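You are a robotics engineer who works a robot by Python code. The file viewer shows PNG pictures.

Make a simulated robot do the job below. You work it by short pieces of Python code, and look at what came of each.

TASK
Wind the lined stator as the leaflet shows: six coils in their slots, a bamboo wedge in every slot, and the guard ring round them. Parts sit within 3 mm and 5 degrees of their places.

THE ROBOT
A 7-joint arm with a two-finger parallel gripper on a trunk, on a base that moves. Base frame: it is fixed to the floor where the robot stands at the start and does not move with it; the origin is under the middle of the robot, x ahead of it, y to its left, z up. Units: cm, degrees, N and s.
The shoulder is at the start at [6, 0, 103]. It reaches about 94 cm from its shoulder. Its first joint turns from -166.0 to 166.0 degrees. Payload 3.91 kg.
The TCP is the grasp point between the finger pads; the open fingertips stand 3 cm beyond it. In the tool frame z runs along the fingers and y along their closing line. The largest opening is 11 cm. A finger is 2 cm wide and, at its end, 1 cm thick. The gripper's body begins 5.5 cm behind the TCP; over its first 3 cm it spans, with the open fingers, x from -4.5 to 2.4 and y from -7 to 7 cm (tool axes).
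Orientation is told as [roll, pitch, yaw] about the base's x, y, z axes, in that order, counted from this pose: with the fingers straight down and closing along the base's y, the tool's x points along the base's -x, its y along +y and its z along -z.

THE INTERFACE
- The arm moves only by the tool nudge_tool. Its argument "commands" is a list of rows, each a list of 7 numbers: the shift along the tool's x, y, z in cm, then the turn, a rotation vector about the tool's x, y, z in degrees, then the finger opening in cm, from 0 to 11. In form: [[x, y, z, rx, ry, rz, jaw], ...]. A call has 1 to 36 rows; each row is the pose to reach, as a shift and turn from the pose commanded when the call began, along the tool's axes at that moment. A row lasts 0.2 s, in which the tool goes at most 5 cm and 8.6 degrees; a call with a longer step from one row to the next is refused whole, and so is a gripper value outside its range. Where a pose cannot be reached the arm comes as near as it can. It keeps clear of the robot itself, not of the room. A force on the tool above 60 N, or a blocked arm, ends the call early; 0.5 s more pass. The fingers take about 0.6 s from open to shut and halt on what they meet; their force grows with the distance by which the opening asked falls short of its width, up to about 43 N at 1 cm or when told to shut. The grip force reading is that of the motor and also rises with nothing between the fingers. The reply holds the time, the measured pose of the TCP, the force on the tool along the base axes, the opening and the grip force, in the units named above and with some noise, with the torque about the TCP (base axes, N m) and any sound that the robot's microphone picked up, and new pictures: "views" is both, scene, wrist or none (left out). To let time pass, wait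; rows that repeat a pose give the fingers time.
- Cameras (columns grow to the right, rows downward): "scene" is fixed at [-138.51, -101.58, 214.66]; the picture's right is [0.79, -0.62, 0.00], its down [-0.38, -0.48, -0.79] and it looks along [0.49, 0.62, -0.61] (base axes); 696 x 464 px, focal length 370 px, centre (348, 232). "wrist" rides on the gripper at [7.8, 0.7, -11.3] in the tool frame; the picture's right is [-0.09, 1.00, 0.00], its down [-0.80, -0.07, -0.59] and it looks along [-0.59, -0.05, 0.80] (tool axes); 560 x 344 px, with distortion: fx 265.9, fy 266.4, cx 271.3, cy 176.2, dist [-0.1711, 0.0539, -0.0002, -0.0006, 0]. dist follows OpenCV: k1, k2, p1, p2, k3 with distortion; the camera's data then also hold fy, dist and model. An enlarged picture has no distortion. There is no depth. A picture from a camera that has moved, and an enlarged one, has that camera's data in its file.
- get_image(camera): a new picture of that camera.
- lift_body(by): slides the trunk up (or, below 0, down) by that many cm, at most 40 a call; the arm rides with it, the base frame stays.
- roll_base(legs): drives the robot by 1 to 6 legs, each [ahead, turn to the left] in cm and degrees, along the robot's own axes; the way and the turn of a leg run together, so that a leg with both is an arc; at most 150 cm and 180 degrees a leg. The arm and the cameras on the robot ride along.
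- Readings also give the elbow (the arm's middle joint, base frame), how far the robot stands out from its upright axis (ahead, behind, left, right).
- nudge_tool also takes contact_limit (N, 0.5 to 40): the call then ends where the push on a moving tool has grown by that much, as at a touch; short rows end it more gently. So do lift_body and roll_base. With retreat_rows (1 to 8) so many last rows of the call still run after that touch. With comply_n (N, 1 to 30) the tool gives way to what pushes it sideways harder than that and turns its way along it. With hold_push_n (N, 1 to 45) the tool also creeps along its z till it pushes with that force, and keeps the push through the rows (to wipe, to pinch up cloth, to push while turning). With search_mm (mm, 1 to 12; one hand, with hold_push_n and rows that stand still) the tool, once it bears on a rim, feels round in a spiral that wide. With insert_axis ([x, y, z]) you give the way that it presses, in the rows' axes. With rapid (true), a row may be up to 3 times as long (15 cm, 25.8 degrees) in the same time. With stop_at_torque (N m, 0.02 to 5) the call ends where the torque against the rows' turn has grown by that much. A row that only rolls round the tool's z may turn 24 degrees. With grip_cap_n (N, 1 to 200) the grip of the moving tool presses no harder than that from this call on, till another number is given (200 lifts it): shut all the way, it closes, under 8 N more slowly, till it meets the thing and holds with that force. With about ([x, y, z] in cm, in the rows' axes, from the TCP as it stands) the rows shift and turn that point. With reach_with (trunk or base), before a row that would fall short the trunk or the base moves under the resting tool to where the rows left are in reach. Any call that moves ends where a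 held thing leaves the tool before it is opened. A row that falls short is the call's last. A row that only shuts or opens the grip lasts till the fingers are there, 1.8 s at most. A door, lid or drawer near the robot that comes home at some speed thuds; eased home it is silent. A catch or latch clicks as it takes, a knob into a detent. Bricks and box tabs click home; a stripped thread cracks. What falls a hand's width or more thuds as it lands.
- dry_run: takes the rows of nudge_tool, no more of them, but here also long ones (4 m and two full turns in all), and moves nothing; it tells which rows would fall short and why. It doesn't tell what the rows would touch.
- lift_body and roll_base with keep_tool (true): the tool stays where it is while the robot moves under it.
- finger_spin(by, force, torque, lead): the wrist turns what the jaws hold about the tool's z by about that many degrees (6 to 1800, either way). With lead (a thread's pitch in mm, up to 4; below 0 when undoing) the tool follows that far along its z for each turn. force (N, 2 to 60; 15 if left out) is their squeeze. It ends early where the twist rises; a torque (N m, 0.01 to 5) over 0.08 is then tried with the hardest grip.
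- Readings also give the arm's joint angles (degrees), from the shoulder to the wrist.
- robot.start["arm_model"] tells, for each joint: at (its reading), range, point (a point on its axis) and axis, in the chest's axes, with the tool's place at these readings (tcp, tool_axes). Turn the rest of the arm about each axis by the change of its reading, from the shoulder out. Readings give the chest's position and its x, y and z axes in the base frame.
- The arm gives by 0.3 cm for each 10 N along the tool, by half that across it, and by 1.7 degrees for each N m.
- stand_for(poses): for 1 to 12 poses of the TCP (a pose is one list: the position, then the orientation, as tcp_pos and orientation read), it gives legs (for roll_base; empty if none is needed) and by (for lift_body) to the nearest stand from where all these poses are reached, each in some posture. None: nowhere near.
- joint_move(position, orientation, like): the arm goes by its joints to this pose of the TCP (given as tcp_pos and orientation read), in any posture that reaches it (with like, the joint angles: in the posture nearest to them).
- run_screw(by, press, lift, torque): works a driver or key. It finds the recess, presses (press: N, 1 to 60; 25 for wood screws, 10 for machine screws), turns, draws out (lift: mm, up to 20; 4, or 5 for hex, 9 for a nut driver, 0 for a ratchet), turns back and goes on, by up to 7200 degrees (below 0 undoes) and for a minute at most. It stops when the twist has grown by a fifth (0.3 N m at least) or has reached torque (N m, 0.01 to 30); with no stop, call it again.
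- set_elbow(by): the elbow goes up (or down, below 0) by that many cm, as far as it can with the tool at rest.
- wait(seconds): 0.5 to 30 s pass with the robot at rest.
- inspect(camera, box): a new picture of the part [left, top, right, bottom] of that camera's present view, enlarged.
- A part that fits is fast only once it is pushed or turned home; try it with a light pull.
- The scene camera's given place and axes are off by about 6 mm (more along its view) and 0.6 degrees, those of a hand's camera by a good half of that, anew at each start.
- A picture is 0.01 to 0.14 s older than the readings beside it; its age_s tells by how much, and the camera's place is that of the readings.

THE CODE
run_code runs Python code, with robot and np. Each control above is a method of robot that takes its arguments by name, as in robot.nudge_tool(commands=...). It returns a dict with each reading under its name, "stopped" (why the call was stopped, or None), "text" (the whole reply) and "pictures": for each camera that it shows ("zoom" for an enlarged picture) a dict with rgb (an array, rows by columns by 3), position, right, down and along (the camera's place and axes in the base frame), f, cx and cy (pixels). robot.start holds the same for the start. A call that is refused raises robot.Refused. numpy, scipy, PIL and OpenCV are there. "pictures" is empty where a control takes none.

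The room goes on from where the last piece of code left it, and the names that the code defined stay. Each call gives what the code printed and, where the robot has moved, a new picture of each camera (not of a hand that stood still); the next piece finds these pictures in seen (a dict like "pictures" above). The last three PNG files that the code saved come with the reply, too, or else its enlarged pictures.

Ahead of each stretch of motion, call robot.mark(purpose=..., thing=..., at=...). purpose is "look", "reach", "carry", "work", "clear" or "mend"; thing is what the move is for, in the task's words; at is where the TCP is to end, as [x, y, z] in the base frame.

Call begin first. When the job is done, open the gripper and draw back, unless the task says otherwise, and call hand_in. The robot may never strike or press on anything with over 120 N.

Request:
begin()

```text
The code runs in /workdir/runs/start0.
time: 0.0
tcp_pos: [18.79, -36.57, 109.37]
orientation: [-0.1, 0.0, 0.0]
force: [0.0, -0.4, -0.2]
ft_torque: [0.03, 0.0, -0.01]
width: 10.99
finger_force: 0.1
joint angles: [32.4, 3.0, -39.5, 112.0, 2.1, 65.7, -72.7]
elbow: [9.11, -4.74, 140.89]
trunk travel left (down, up): [-47.5, 13.5]
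robot x, y, heading: [0.13, 0.04, 0.2]
stands out: [25.0, 25.0, 25.8, 43.6]
chest position: [-0.04, -0.01, 103.0]
chest axes: [[1.0, 0.0, 0.0], [0.0, 1.0, 0.0], [0.0, 0.0, 1.0]]
at 0 s; pictures: scene, wrist
```

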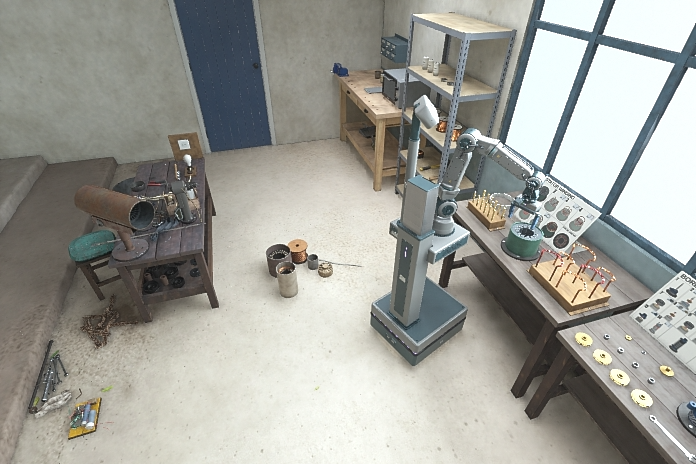

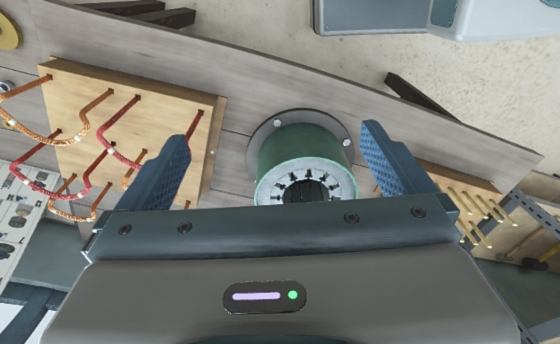

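```python
print(robot.start.keys())
print(robot.start['arm_model'])
from PIL import Image
for k,v in robot.start['pictures'].items():
    print(k,{a:b for a,b in v.items() if a!='rgb'})
r=robot.inspect(camera='scene',box=[455,160,635,320])
Image.fromarray(r['pictures']['zoom']['rgb']).save('z1.png')
print({a:b for a,b in r['pictures']['zoom'].items() if a!='rgb'}, r['pictures']['zoom']['rgb'].shape)
r=robot.inspect(camera='scene',box=[505,165,605,265])
Image.fromarray(r['pictures']['zoom']['rgb']).save('z2.png')
```

```text
dict_keys(['stopped', 'text', 'time', 'tcp_pos', 'orientation', 'force', 'ft_torque', 'width', 'finger_force', 'joint angles', 'elbow', 'trunk travel left (down, up)', 'robot x, y, heading', 'stands out', 'chest position', 'chest axes', 'pictures', 'arm_model'])
{'at': [32.42, 3.02, -39.48, 111.95, 2.11, 65.73, -72.73], 'range': [[-164.0, 164.0], [-84.0, 118.0], [-147.0, 147.0], [2.0, 147.0], [-164.0, 164.0], [-115.0, 115.0], [-172.0, 172.0]], 'point': [[6.0, 0.0, -15.99], [6.0, 0.0, 0.01], [6.51, -0.32, 11.39], [8.86, -4.66, 37.8], [12.49, -15.85, 36.64], [18.93, -36.57, 26.86], [18.93, -36.57, 19.86]], 'axis': [[0.0, 0.0, -1.0], [0.5361, 0.8441, 0.0], [0.0445, -0.0282, 0.9986], [0.9498, 0.3111, -0.0335], [0.2707, -0.8705, -0.411], [0.9549, 0.2969, 0.0], [0.0, 0.0, -1.0]], 'slides': [False, False, False, False, False, False, False], 'tcp': [18.93, -36.57, 6.36], 'tool_axes': [[-1.0, 0.0, 0.0], [0.0, 1.0, 0.0], [0.0, 0.0, -1.0]]}
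scene {'position': array([-138.51, -101.58,  214.66]), 'right': array([ 0.7876, -0.6162,  0.    ]), 'down': array([-0.3777, -0.4827, -0.7902]), 'along': array([ 0.4869,  0.6223, -0.6129]), 'f': 370.5, 'cx': 348.0, 'cy': 232.0, 'age_s': 0.102}
wrist {'position': array([ 11.09, -36.04, 120.56]), 'right': array([ 8.840e-02,  9.961e-01, -2.000e-04]), 'down': array([ 0.7999, -0.0709,  0.5959]), 'along': array([ 0.5936, -0.0528, -0.803 ]), 'f': 265.9, 'cx': 271.3, 'cy': 176.2, 'fy': 266.4, 'dist': array([-0.1711,  0.0539, -0.0002, -0.0006,  0.    ]), 'model': 'radial', 'age_s': 0.097}
{'position': array([-138.51, -101.58,  214.66]), 'right': array([ 0.7876, -0.6162,  0.    ]), 'down': array([-0.3777, -0.4827, -0.7902]), 'along': array([ 0.4869,  0.6223, -0.6129]), 'f': 1074.5, 'cx': -223.3, 'cy': 208.8, 'age_s': 0.102} (464, 696, 3)
at 0 s; pictures: z1.png, z2.png
```

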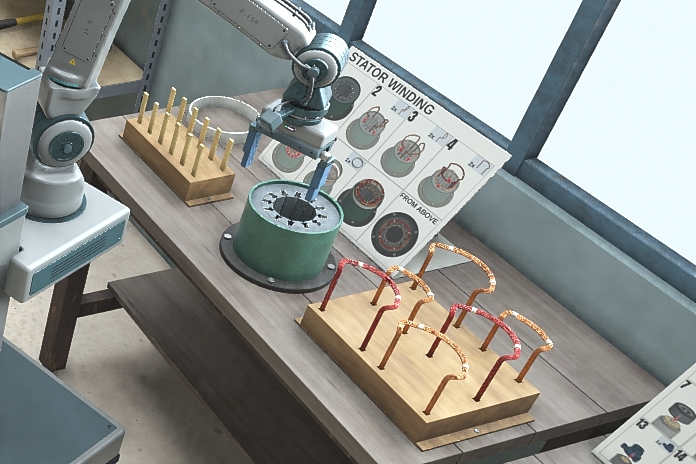

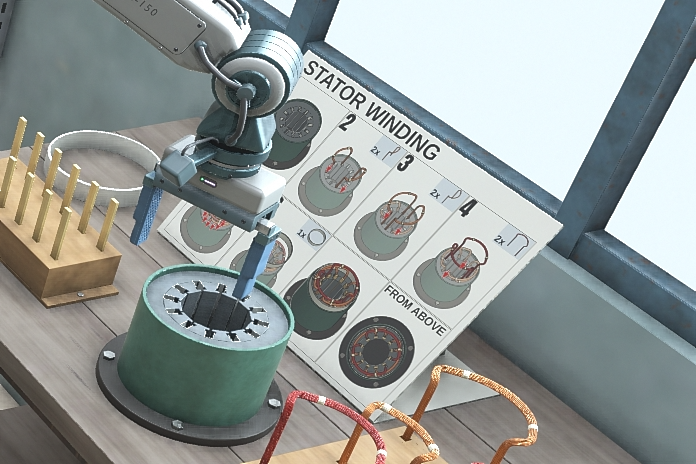

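```python
def zoom(cam,box,name=None,scale=1):
    r=robot.inspect(camera=cam,box=box)
    p=r['pictures']['zoom']
    if name:
        im=Image.fromarray(p['rgb'])
        if scale!=1: im=im.resize((int(im.width*scale),int(im.height*scale)),Image.LANCZOS)
        im.save(name)
    return p
p=zoom('scene',[535,180,595,220],'z1.png',2)
p=zoom('scene',[535,215,595,255],'z2.png',2)
p=zoom('scene',[500,195,560,265],'z3.png',2)
```

```text
at 0 s; pictures: z1.png, z2.png, z3.png
```

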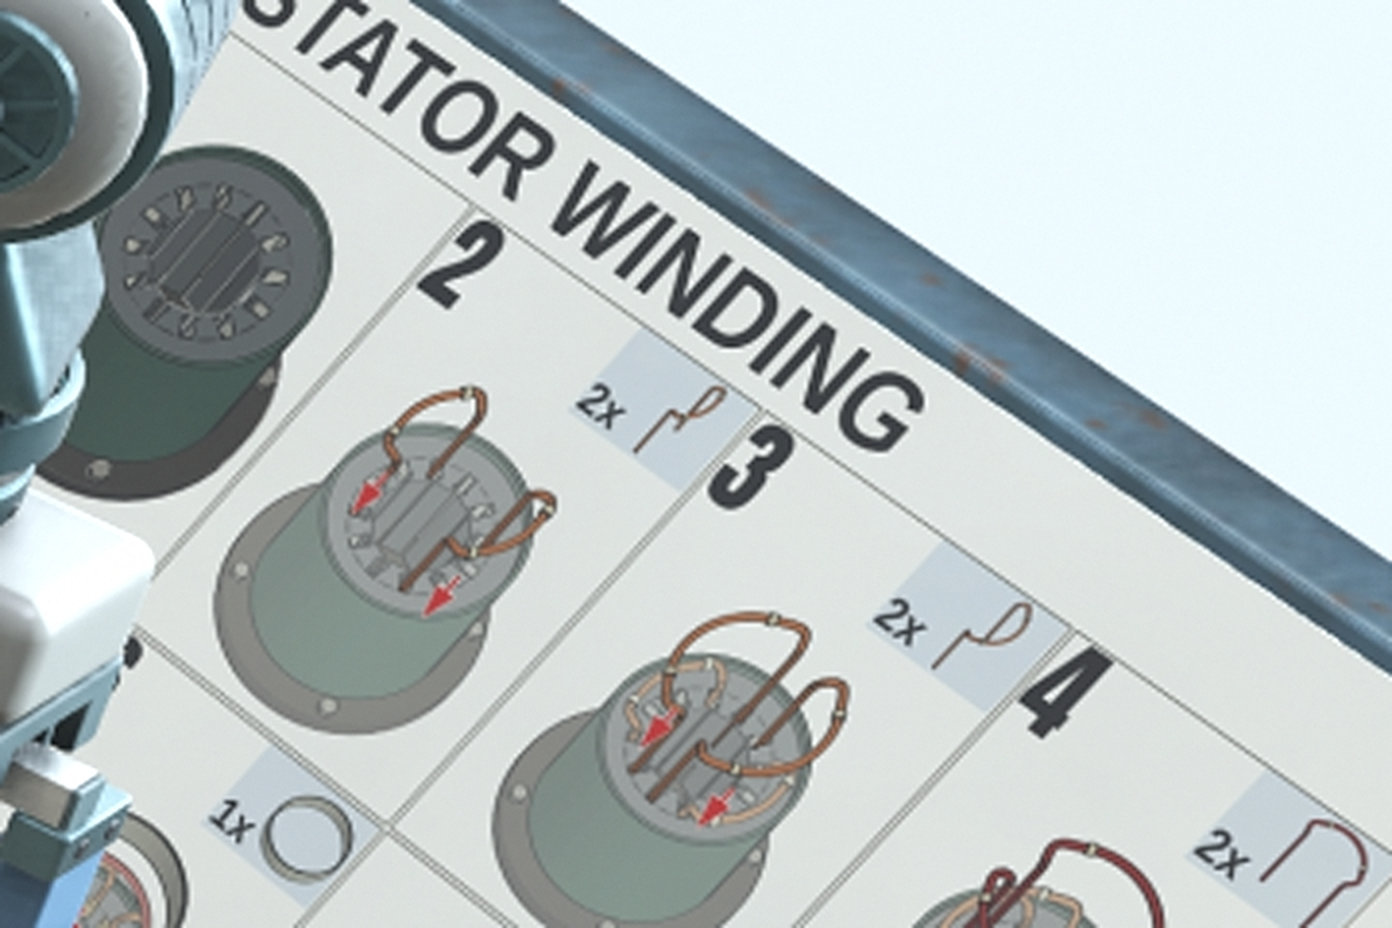

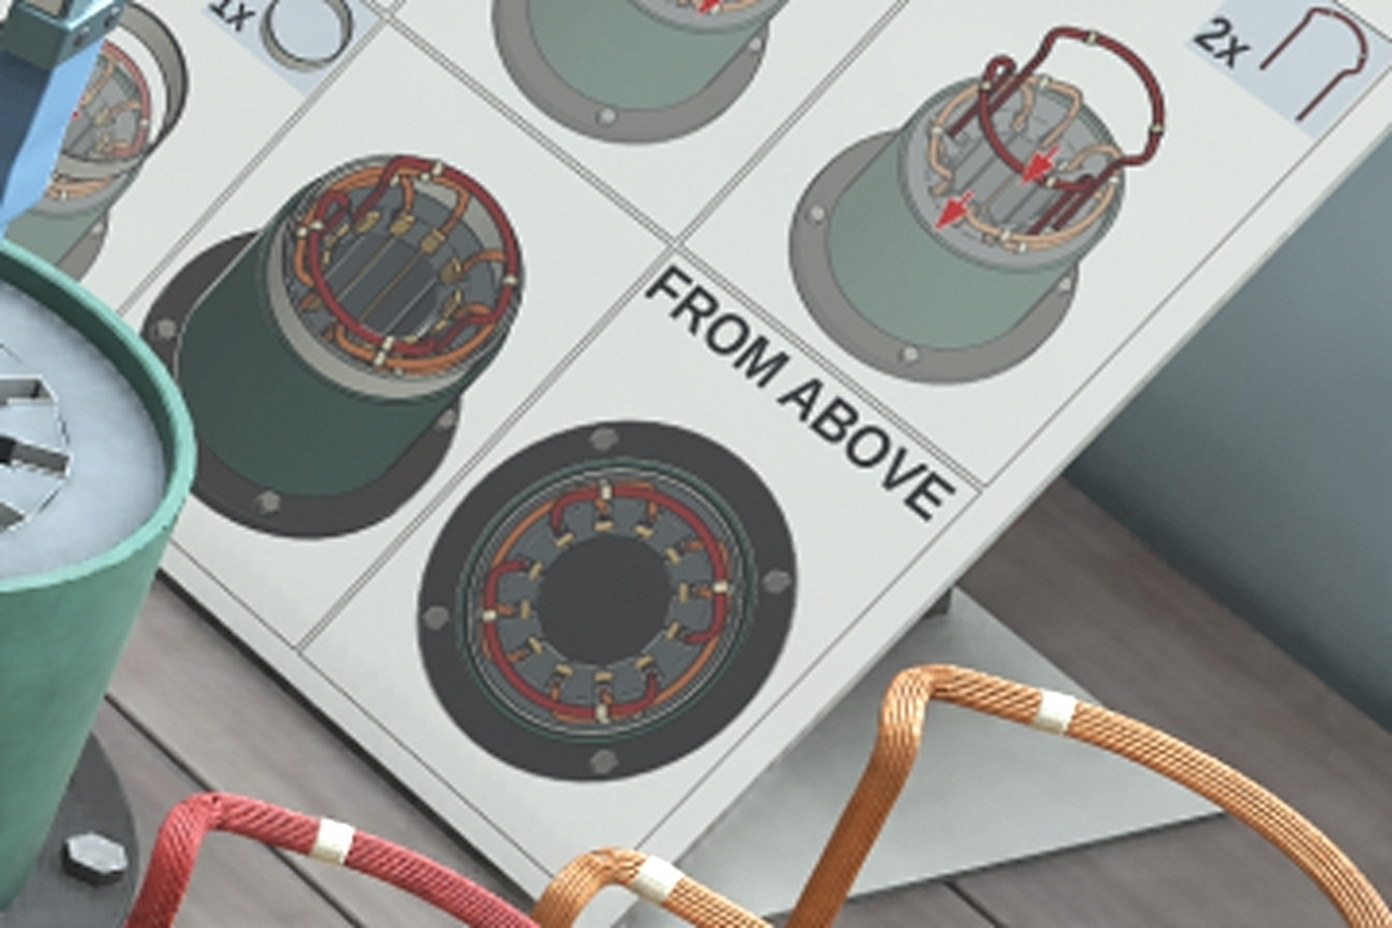

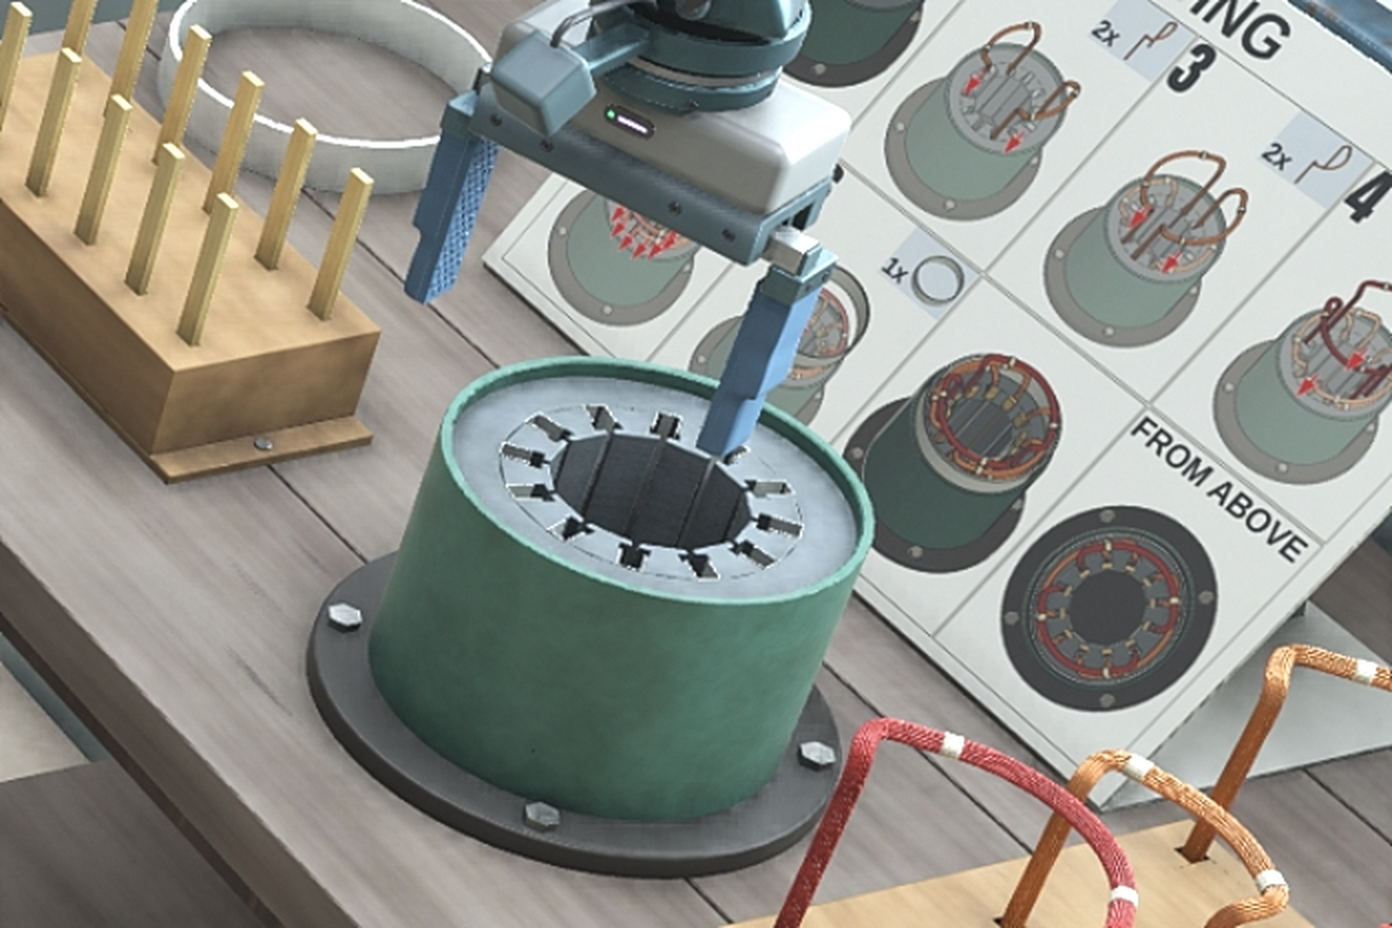

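```python
p=zoom('scene',[525,235,621,315],'z1.png',2)
p=zoom('scene',[460,180,530,235],'z2.png',2)
p=zoom('wrist',[235,100,375,215],'z3.png',2)
print({a:b for a,b in p.items() if a!='rgb'}, p['rgb'].shape)
```

```text
{'position': array([ 11.09, -36.04, 120.56]), 'right': array([ 8.840e-02,  9.961e-01, -2.000e-04]), 'down': array([ 0.7999, -0.0709,  0.5959]), 'along': array([ 0.5936, -0.0528, -0.803 ]), 'f': 766.9, 'cx': 177.4, 'cy': 228.4, 'age_s': 0.097} (344, 560, 3)
at 0 s; pictures: z1.png, z2.png, z3.png
```

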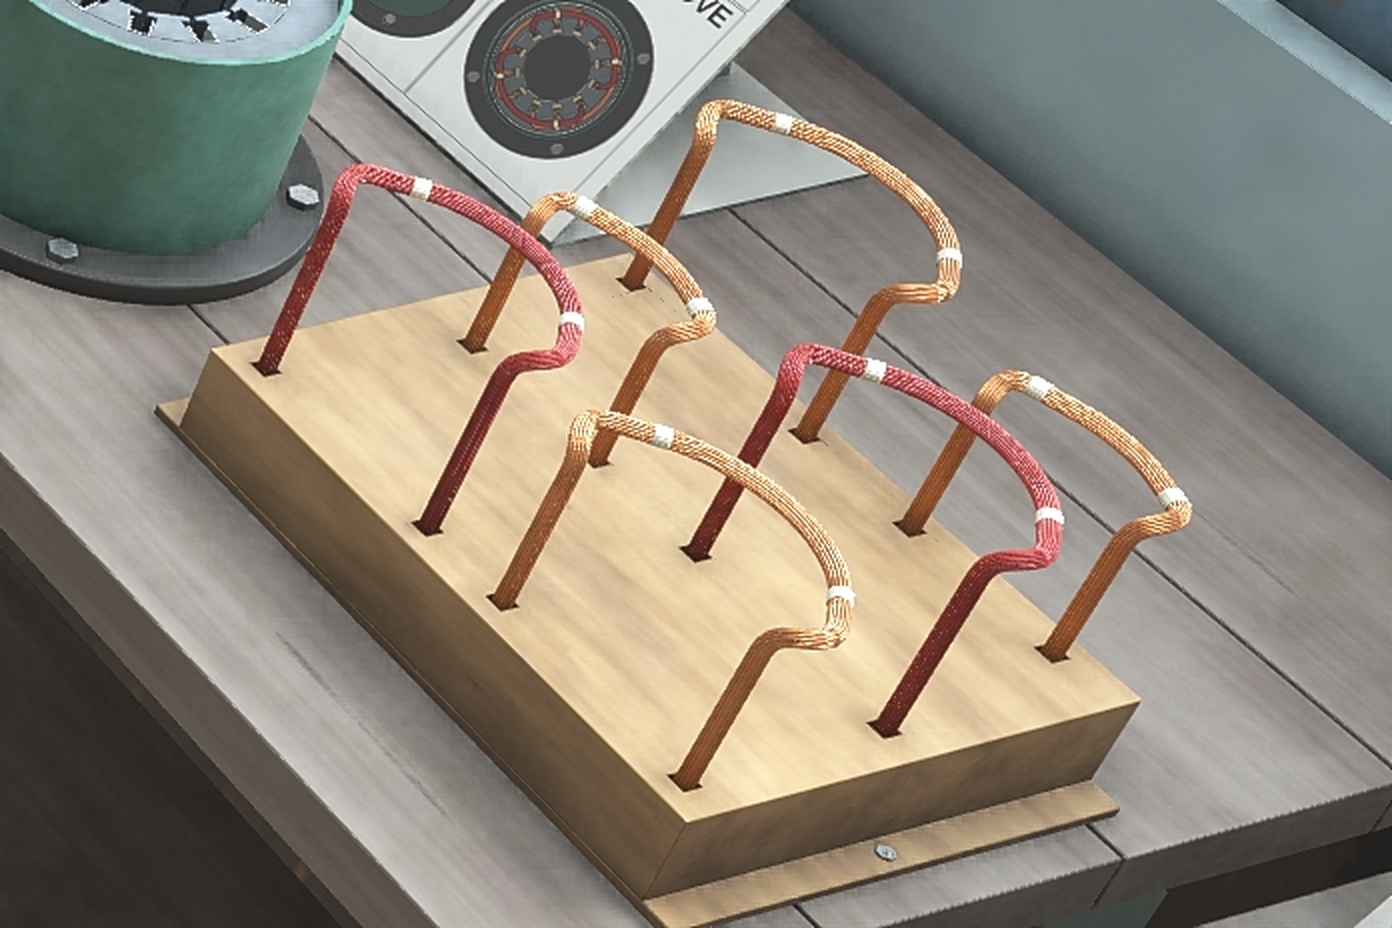

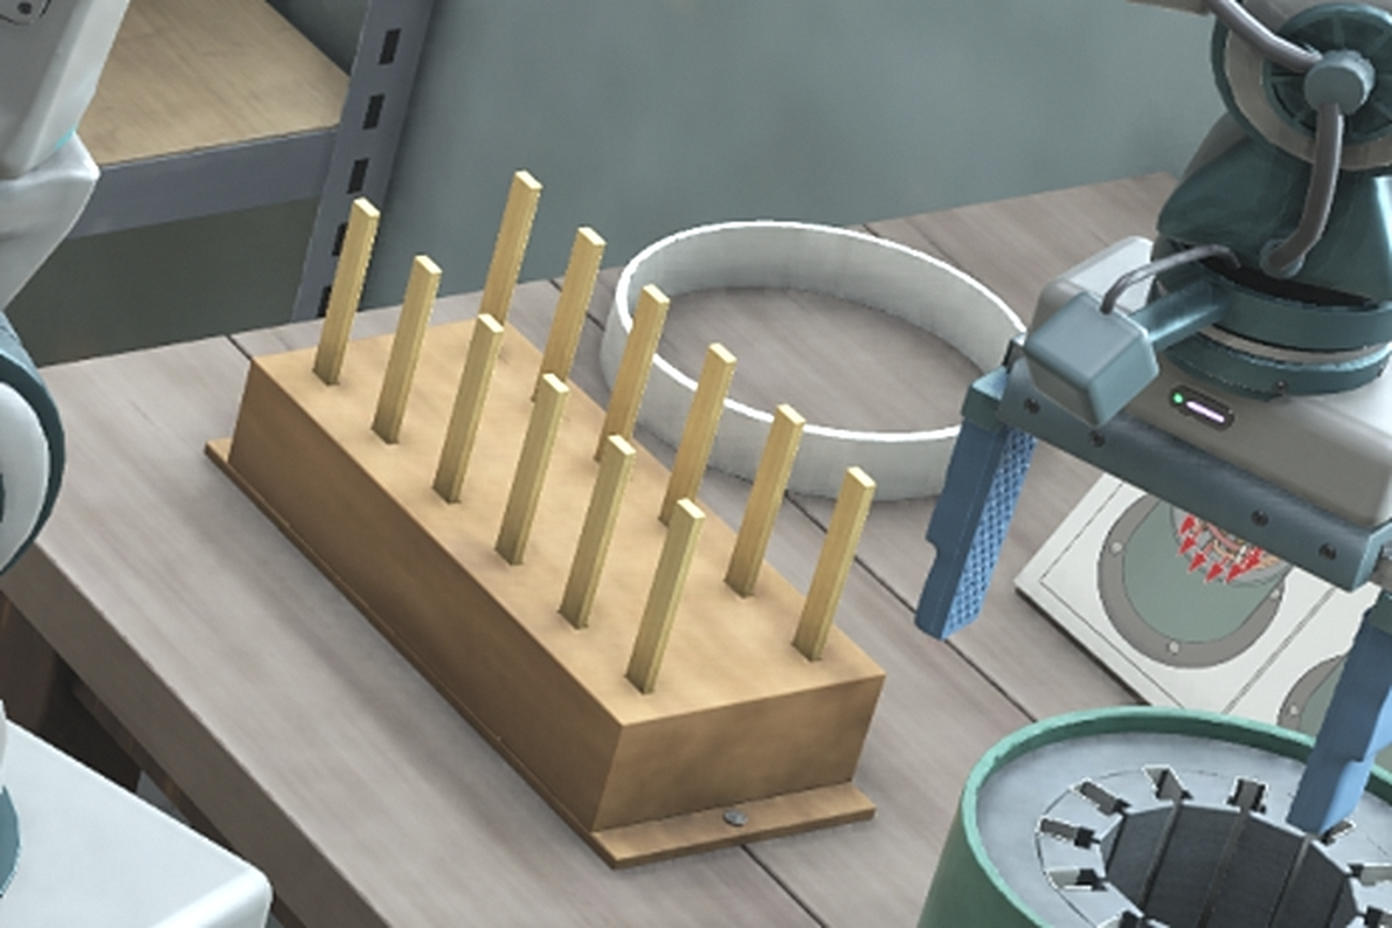

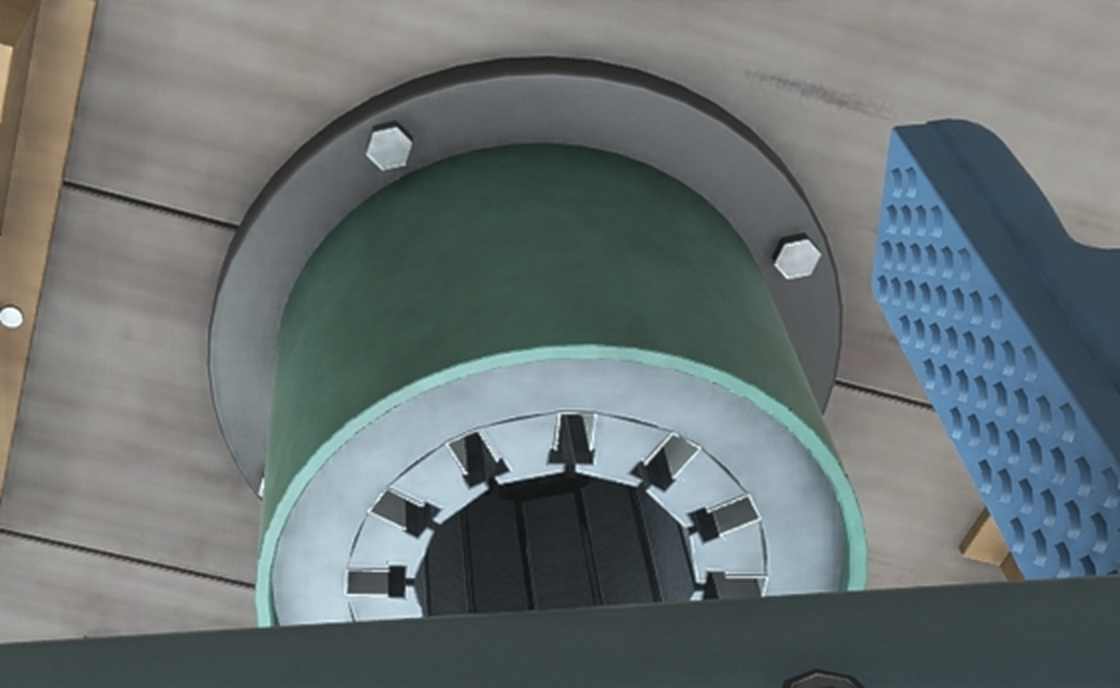

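```python
import cv2, pickle, os
from scipy.spatial.transform import Rotation as Rot
from scipy.optimize import least_squares
np.set_printoptions(precision=3,suppress=True,linewidth=160)
def ray(p,u,v):
    if 'dist' in p and p.get('dist') is not None:
        K=np.array([[p['f'],0,p['cx']],[0,p.get('fy',p['f']),p['cy']],[0,0,1]])
        xy=cv2.undistortPointsIter(np.array([[[u,v]]],float),K,np.array(p['dist']),None,None,(3,50,1e-9))[0,0]
        x,y=xy
    else:
        x=(u-p['cx'])/p['f']; y=(v-p['cy'])/p['f']
    d=x*np.array(p['right'])+y*np.array(p['down'])+np.array(p['along'])
    return np.array(p['position']),d/np.linalg.norm(d)
def tri(rays):
    A=np.zeros((3,3));b=np.zeros(3)
    for o,d in rays:
        M=np.eye(3)-np.outer(d,d);A+=M;b+=M@o
    x=np.linalg.solve(A,b)
    return x,[np.linalg.norm(np.cross(x-o,d)) for o,d in rays]
def onz(p,u,v,z):
    o,d=ray(p,u,v);return o+d*(z-o[2])/d[2]
def proj(p,X):
    X=np.atleast_2d(X)-p['position']
    z=X@p['along'];x=X@p['right']/z;y=X@p['down']/z
    if 'dist' in p:
        k=p['dist'];r2=x*x+y*y;s=1+k[0]*r2+k[1]*r2*r2
        x,y=x*s+2*k[2]*x*y+k[3]*(r2+2*x*x),y*s+k[2]*(r2+2*y*y)+2*k[3]*x*y
    return np.c_[x*p['f']+p['cx'],y*p.get('fy',p['f'])+p['cy']]
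S_st=zoom('scene',[500,195,560,265]); S_coil=zoom('scene',[525,235,621,315]); S_wed=zoom('scene',[460,180,530,235])
W_st=zoom('wrist',[235,100,375,215])
W_coil=zoom('wrist',[0,50,230,230],'z1.png',2.5)
W_wed=zoom('wrist',[400,140,560,270],'z2.png',2.5)
def u2(x,s=2): return (x+0.5)/s-0.5
def rr(p,u,v,s=2): return ray(p,u2(u,s),u2(v,s))
print(tri([rr(S_st,541,815),rr(W_st,389,146)]))
print(tri([rr(S_st,344,615),rr(W_st,797,258)]))
print(tri([rr(S_st,543,815),rr(W_st,797,258)]))
```

```text
(array([ 32.112, -37.331,  76.544]), [np.float64(0.610212037293679), np.float64(0.6102120372936863)])
(array([ 36.62 , -24.664,  77.294]), [np.float64(0.6169552427788275), np.float64(0.6169552427788221)])
(array([ 43.739, -27.24 ,  66.935]), [np.float64(6.1016166993616565), np.float64(6.101616699361666)])
at 0 s; pictures: z1.png, z2.png
```

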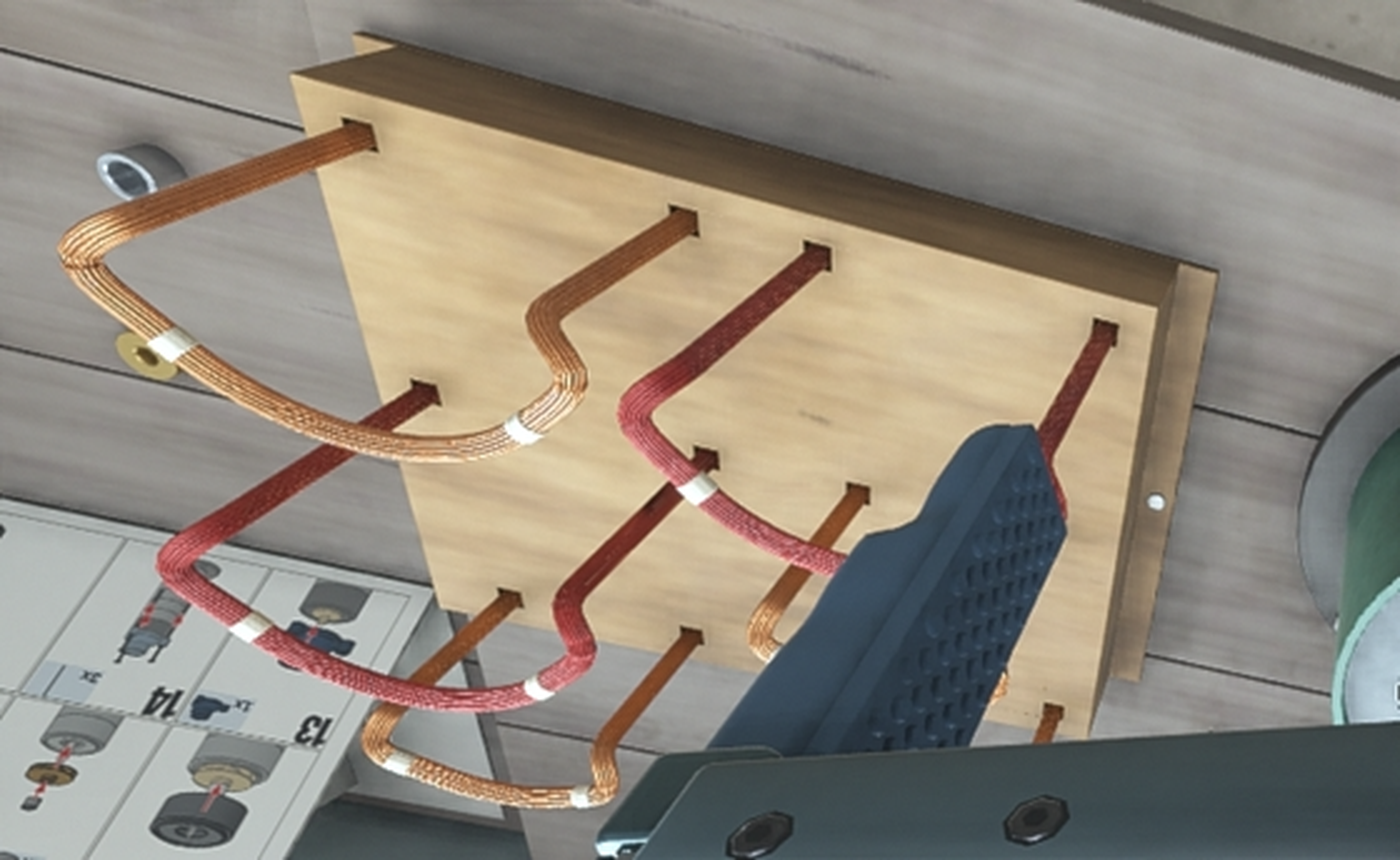

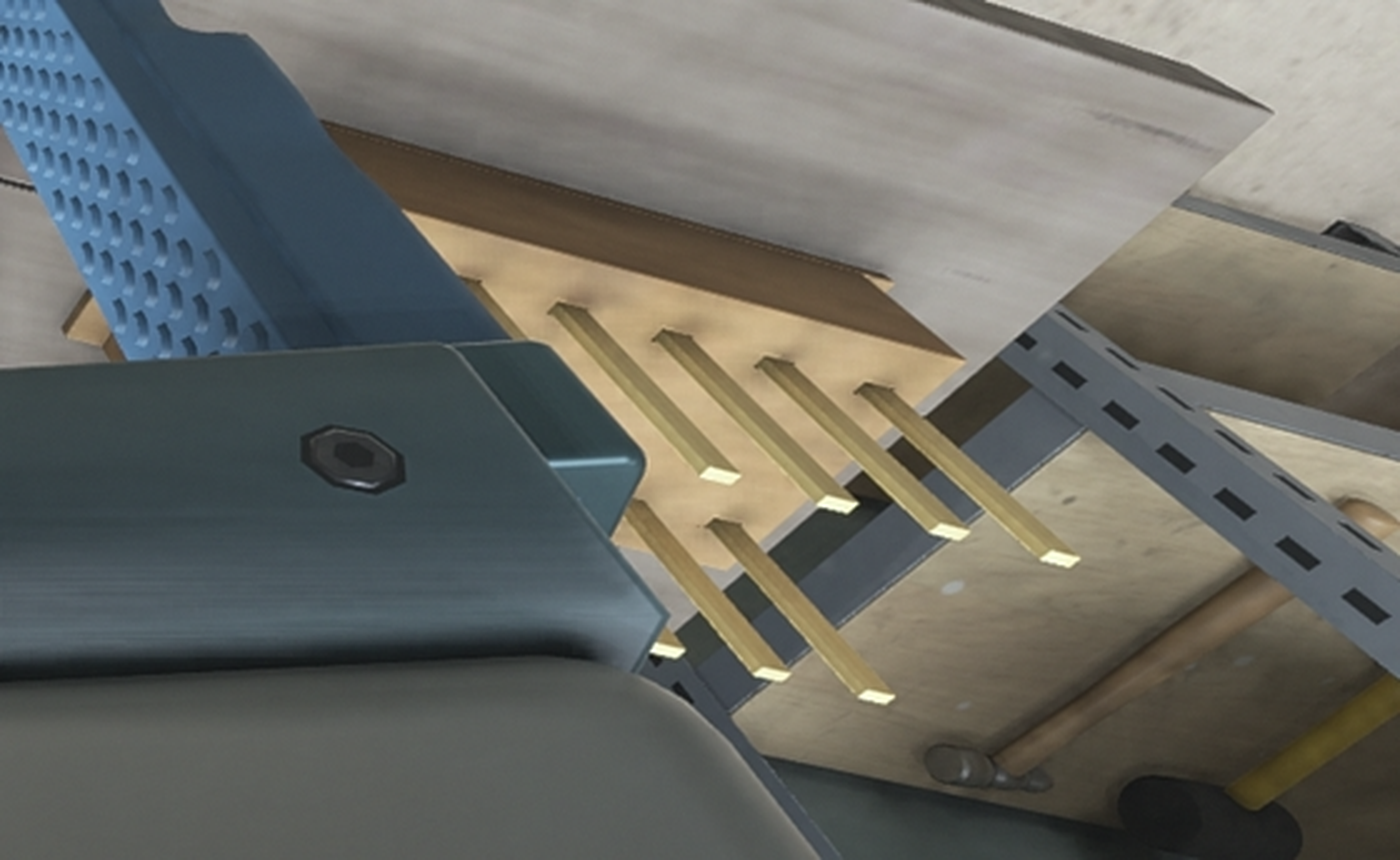

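```python
pairs={
'b1':((S_st,541,815,2),(W_st,389,146,2)),
'b2':((S_st,344,615,2),(W_st,797,258,2)),
'c_c1':((S_coil,685,822,2),(W_coil,291,73,2.5)),
'c_c2':((S_coil,211,350,2),(W_coil,1157,306,2.5)),
'c_c3':((S_coil,1140,702,2),(W_coil,440,607,2.5)),
'c_f1':((S_coil,155,409,2),(W_coil,1218,270,2.5)),
'h1':((S_coil,685,781,2),(W_coil,360,135,2.5)),
'h2':((S_coil,503,602,2),(W_coil,684,221,2.5)),
'h3':((S_coil,428,527,2),(W_coil,818,256,2.5)),
'h4':((S_coil,266,368,2),(W_coil,1105,333,2.5)),
'h5':((S_coil,884,729,2),(W_coil,425,393,2.5)),
'h6':((S_coil,696,553,2),(W_coil,705,459,2.5)),
'h7':((S_coil,598,460,2),(W_coil,857,493,2.5)),
'h9':((S_coil,1052,654,2),(W_coil,510,599,2.5)),
'h10':((S_coil,910,528,2),(W_coil,692,636,2.5)),
't1':((S_coil,841,596,2),(W_coil,172,345,2.5)),
't2':((S_coil,663,436,2),(W_coil,522,429,2.5)),
't3':((S_coil,571,321,2),(W_coil,698,488,2.5)),
't5':((S_coil,1049,516,2),(W_coil,250,627,2.5)),
't6':((S_coil,875,370,2),(W_coil,538,688,2.5)),
't9':((S_coil,1173,497,2),(W_coil,397,764,2.5)),
't10':((S_coil,1039,387,2),(W_coil,581,797,2.5)),
'w1':((S_wed,366,208,2),(W_wed,1060,558,2.5)),
'w2':((S_wed,427,265,2),(W_wed,950,532,2.5)),
'w3':((S_wed,490,323,2),(W_wed,838,504,2.5)),
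'w4':((S_wed,555,383,2),(W_wed,720,475,2.5)),
'w7':((S_wed,528,180,2),(W_wed,876,696,2.5)),
'w8':((S_wed,592,237,2),(W_wed,771,675,2.5)),
'wc':((S_wed,251,358,2),(W_wed,964,358,2.5)),
}
for k,(a,b) in pairs.items():
    print(k,*tri([rr(*a),rr(*b)]))
print(proj(S_st,[[18.79+0,-36.57+5.5,106.37],[18.79,-36.57-5.5,106.37]])*2)
```

```text
b1 [ 32.112 -37.331  76.544] [np.float64(0.610212037293679), np.float64(0.6102120372936863)]
b2 [ 36.62  -24.664  77.294] [np.float64(0.6169552427788275), np.float64(0.6169552427788221)]
c_c1 [ 15.846 -74.561  80.195] [np.float64(0.484866782668291), np.float64(0.48486678266830624)]
c_c2 [ 26.498 -47.272  80.269] [np.float64(0.5871684463439254), np.float64(0.5871684463439097)]
c_c3 [ 37.7   -83.201  80.024] [np.float64(0.277288428623664), np.float64(0.2772884286237044)]
c_f1 [ 27.067 -45.758  75.149] [np.float64(0.6032788061677958), np.float64(0.6032788061677853)]
h1 [ 17.937 -73.497  80.24 ] [np.float64(0.4959231348018305), np.float64(0.49592313480184735)]
h2 [ 21.818 -63.701  80.196] [np.float64(0.518662593828931), np.float64(0.5186625938289043)]
h3 [ 23.512 -59.361  80.226] [np.float64(0.5519354752550042), np.float64(0.5519354752550234)]
h4 [ 27.402 -49.497  80.229] [np.float64(0.5588853514189177), np.float64(0.558885351418912)]
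h5 [ 27.44  -77.261  80.148] [np.float64(0.39545551090288394), np.float64(0.39545551090289244)]
h6 [ 31.365 -67.453  80.135] [np.float64(0.41391665381049086), np.float64(0.4139166538105069)]
h7 [ 33.671 -61.885  80.019] [np.float64(0.49754972045491097), np.float64(0.4975497204548705)]
h9 [ 37.549 -79.704  80.063] [np.float64(0.30389315892197954), np.float64(0.3038931589220035)]
h10 [ 40.467 -72.5    79.996] [np.float64(0.34781667375542924), np.float64(0.34781667375543096)]
t1 [ 21.623 -74.564  89.48 ] [np.float64(0.4612934221766124), np.float64(0.4612934221766125)]
t2 [ 25.252 -65.643  89.394] [np.float64(0.4123205883852614), np.float64(0.4123205883852645)]
t3 [ 27.233 -60.13   90.704] [np.float64(0.5006817505327057), np.float64(0.5006817505327048)]
t5 [ 31.091 -77.978  90.783] [np.float64(0.39915846274260697), np.float64(0.39915846274263034)]
t6 [ 34.599 -69.606  90.682] [np.float64(0.3038571094057218), np.float64(0.30385710940570776)]
t9 [ 39.793 -80.211  88.365] [np.float64(0.27312503200155736), np.float64(0.27312503200156174)]
t10 [ 42.408 -73.805  88.284] [np.float64(0.279009630945455), np.float64(0.2790096309454397)]
w1 [48.292  6.571 91.03 ] [np.float64(0.010735808016974949), np.float64(0.010735808016982124)]
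w2 [46.63   2.64  91.174] [np.float64(0.040596055585766275), np.float64(0.040596055585744424)]
w3 [44.816 -1.367 91.438] [np.float64(0.08399525745102883), np.float64(0.0839952574510393)]
w4 [43.088 -5.317 91.641] [np.float64(0.135708062895037), np.float64(0.13570806289503468)]
w7 [53.562  3.407 91.715] [np.float64(0.07920786443337327), np.float64(0.07920786443335291)]
w8 [51.597 -0.73  92.073] [np.float64(0.010118639122127376), np.float64(0.010118639122086713)]
wc [47.623  9.416 83.274] [np.float64(0.08160474961893072), np.float64(0.0816047496189186)]
[[397.918 283.531]
 [663.312 420.552]]
at 0 s; pictures: none, as the robot has not moved
```

```python
import time
# mosaic of the scene at 6x
def mosaic(cam,box,k=6,name=None):
    base=robot.get_image(camera=cam)['pictures'][cam]
    H,W=base['rgb'].shape[:2]
    w,h=W/6,H/6
    return base
P=zoom('scene',[500,175,616,252.33]);print(P['f'],P['cx'],P['cy'])
P2=zoom('scene',[500,190,616,267.33]);print(P2['f'],P2['cx'],P2['cy'])
Image.fromarray(P2['rgb']).resize((1392,928),Image.LANCZOS).save('z1.png')
p=zoom('wrist',[270,160,345,206],'z2.png',2.5);W_sl=p
print(p['f'],p['cx'],p['cy'])
```

```text
2223.1 -912.0 342.1
2223.1 -912.0 252.1
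1953.5 9.8 120.8
at 0 s; pictures: z1.png, z2.png
```

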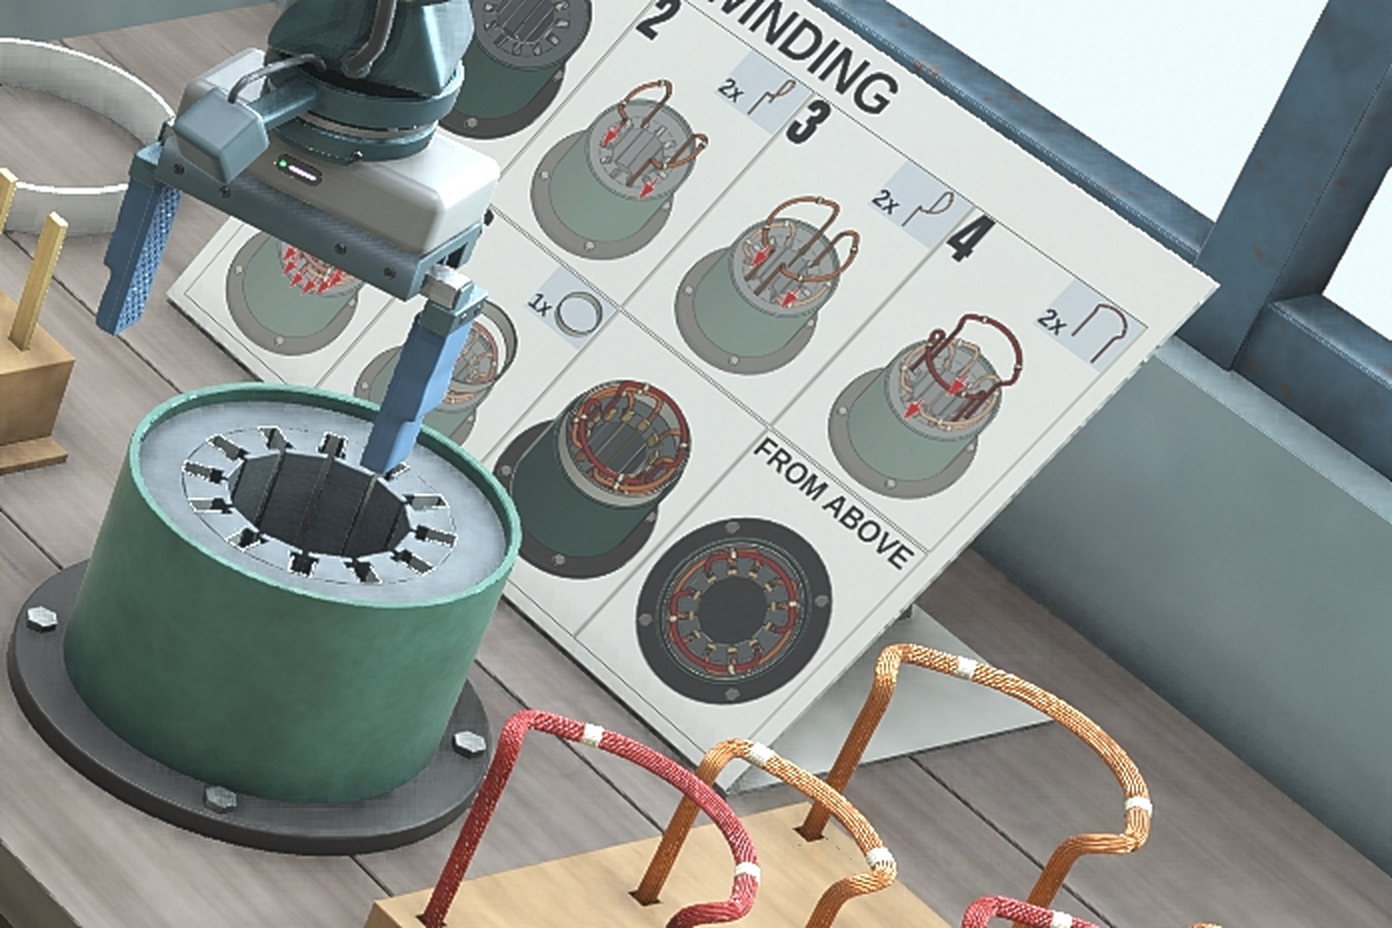

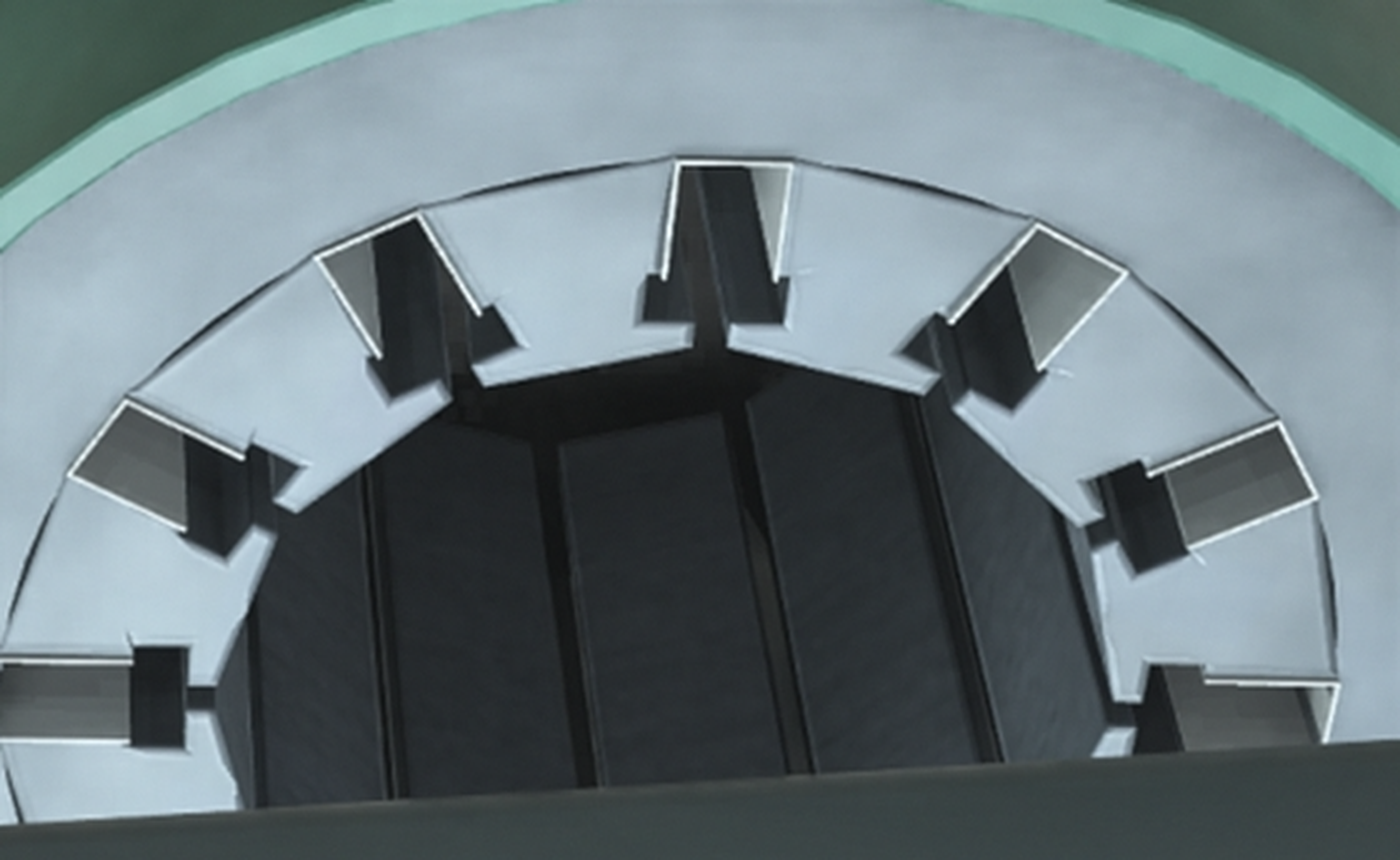

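```python
# rectify leaflet
def big(cam,box):
    # stitch 6x tiles of the scene camera
    l,t,r,b=box; out=np.zeros((int((b-t)*6),int((r-l)*6),3),np.uint8)
    y=t
    while y<b:
        x=l
        while x<r:
            p=zoom(cam,[x,y,x+116,y+77.333]); im=p['rgb']
            X=int((x-l)*6);Y=int((y-t)*6);h=min(456,out.shape[0]-Y);w=min(696,out.shape[1]-X)
            out[Y:Y+h,X:X+w]=im[:h,:w]; x+=116
        y+=76
    return out
BG=big('scene',[500,160,616,270])
# corners in P2 (2x) -> BG
def p2bg(u,v): return [u/2,v/2+180]
src=np.float32([p2bg(1219,286),p2bg(725,792),p2bg(167,296),[ (505+305/4.64*1-0)*0+ (555+(305-348)/4.64-500)*6,(165+48/4.64-160)*6]])
dst=np.float32([[1500,0],[1500,1000],[0,1000],[0,0]])
Hm=cv2.getPerspectiveTransform(src,dst)
Image.fromarray(cv2.warpPerspective(BG,Hm,(1500,1000),flags=cv2.INTER_CUBIC)).save('z1.png')

def adj(p,dr,dp):
    R=Rot.from_rotvec(np.radians(dr)).as_matrix()
    q=dict(p);q['position']=np.array(p['position'])+dp
    for k in('right','down','along'): q[k]=R@np.array(p[k])
    return q
keys=list(pairs)
X0=np.array([tri([rr(*a),rr(*b)])[0] for a,b in pairs.values()])
def res(x):
    X=x[12:].reshape(-1,3);r=list(x[:3]/0.6)+list(x[3:6]/0.6)+list(x[6:9]/0.35)+list(x[9:12]/0.35)
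    for i,k in enumerate(keys):
        a,b=pairs[k]
        r+=list((proj(adj(a[0],x[:3],x[3:6]),X[i])[0]-[u2(a[1],a[3]),u2(a[2],a[3])])/1.0)
        r+=list((proj(adj(b[0],x[6:9],x[9:12]),X[i])[0]-[u2(b[1],b[3]),u2(b[2],b[3])])/1.0)
    for grp in (['b1','b2'],['c_c1','c_c2','c_c3','h1','h2','h3','h4','h5','h6','h7','h9','h10'],['w1','w2','w3','w4','w7','w8']):
        z=X[[keys.index(k) for k in grp],2]; r+=list((z-z.mean())/0.05)
    q=adj(S_st,x[:3],x[3:6])
    r+=list((proj(q,[18.79-1.0,-36.57+5.5,106.37])[0]*2-[425,303])/6)
    r+=list((proj(q,[18.79-1.0,-36.57-5.5,106.37])[0]*2-[697,446])/6)
    return np.array(r)
sol=least_squares(res,np.r_[np.zeros(12),X0.ravel()])
print(sol.x[:12],sol.cost, res(sol.x)[-4:])
XB=dict(zip(keys,sol.x[12:].reshape(-1,3)))
for k in keys: print(k,XB[k])
cal0=sol.x[:12].copy()
```

```text
[-0.125 -0.066  0.461 -0.148  0.43  -0.143 -0.13   0.343  0.313  0.05   0.257  0.26 ] 6.6035861481893905 [ 0.228 -0.082 -0.657 -0.569]
b1 [ 31.31  -36.554  77.116]
b2 [ 36.273 -23.706  77.12 ]
c_c1 [ 15.491 -73.509  80.876]
c_c2 [ 25.798 -46.422  80.895]
c_c3 [ 36.972 -81.799  80.88 ]
c_f1 [ 26.361 -44.945  75.768]
h1 [ 17.551 -72.444  80.893]
h2 [ 21.285 -62.698  80.89 ]
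h3 [ 22.929 -58.397  80.897]
h4 [ 26.68  -48.613  80.897]
h5 [ 26.906 -76.046  80.893]
h6 [ 30.663 -66.297  80.903]
h7 [ 32.83  -60.775  80.893]
h9 [ 36.811 -78.346  80.892]
h10 [ 39.566 -71.184  80.894]
t1 [ 21.225 -73.366  90.096]
t2 [ 24.663 -64.477  90.095]
t3 [ 26.525 -59.     91.438]
t5 [ 30.544 -76.629  91.443]
t6 [ 33.795 -68.275  91.45 ]
t9 [ 39.044 -78.764  89.108]
t10 [ 41.471 -72.383  89.103]
w1 [50.673 10.158 88.718]
w2 [49.184  6.23  88.714]
w3 [47.674  2.309 88.718]
w4 [46.159 -1.657 88.716]
w7 [57.266  7.653 88.72 ]
w8 [55.796  3.682 88.719]
wc [49.581 12.758 80.917]
at 0 s; pictures: z1.png
```

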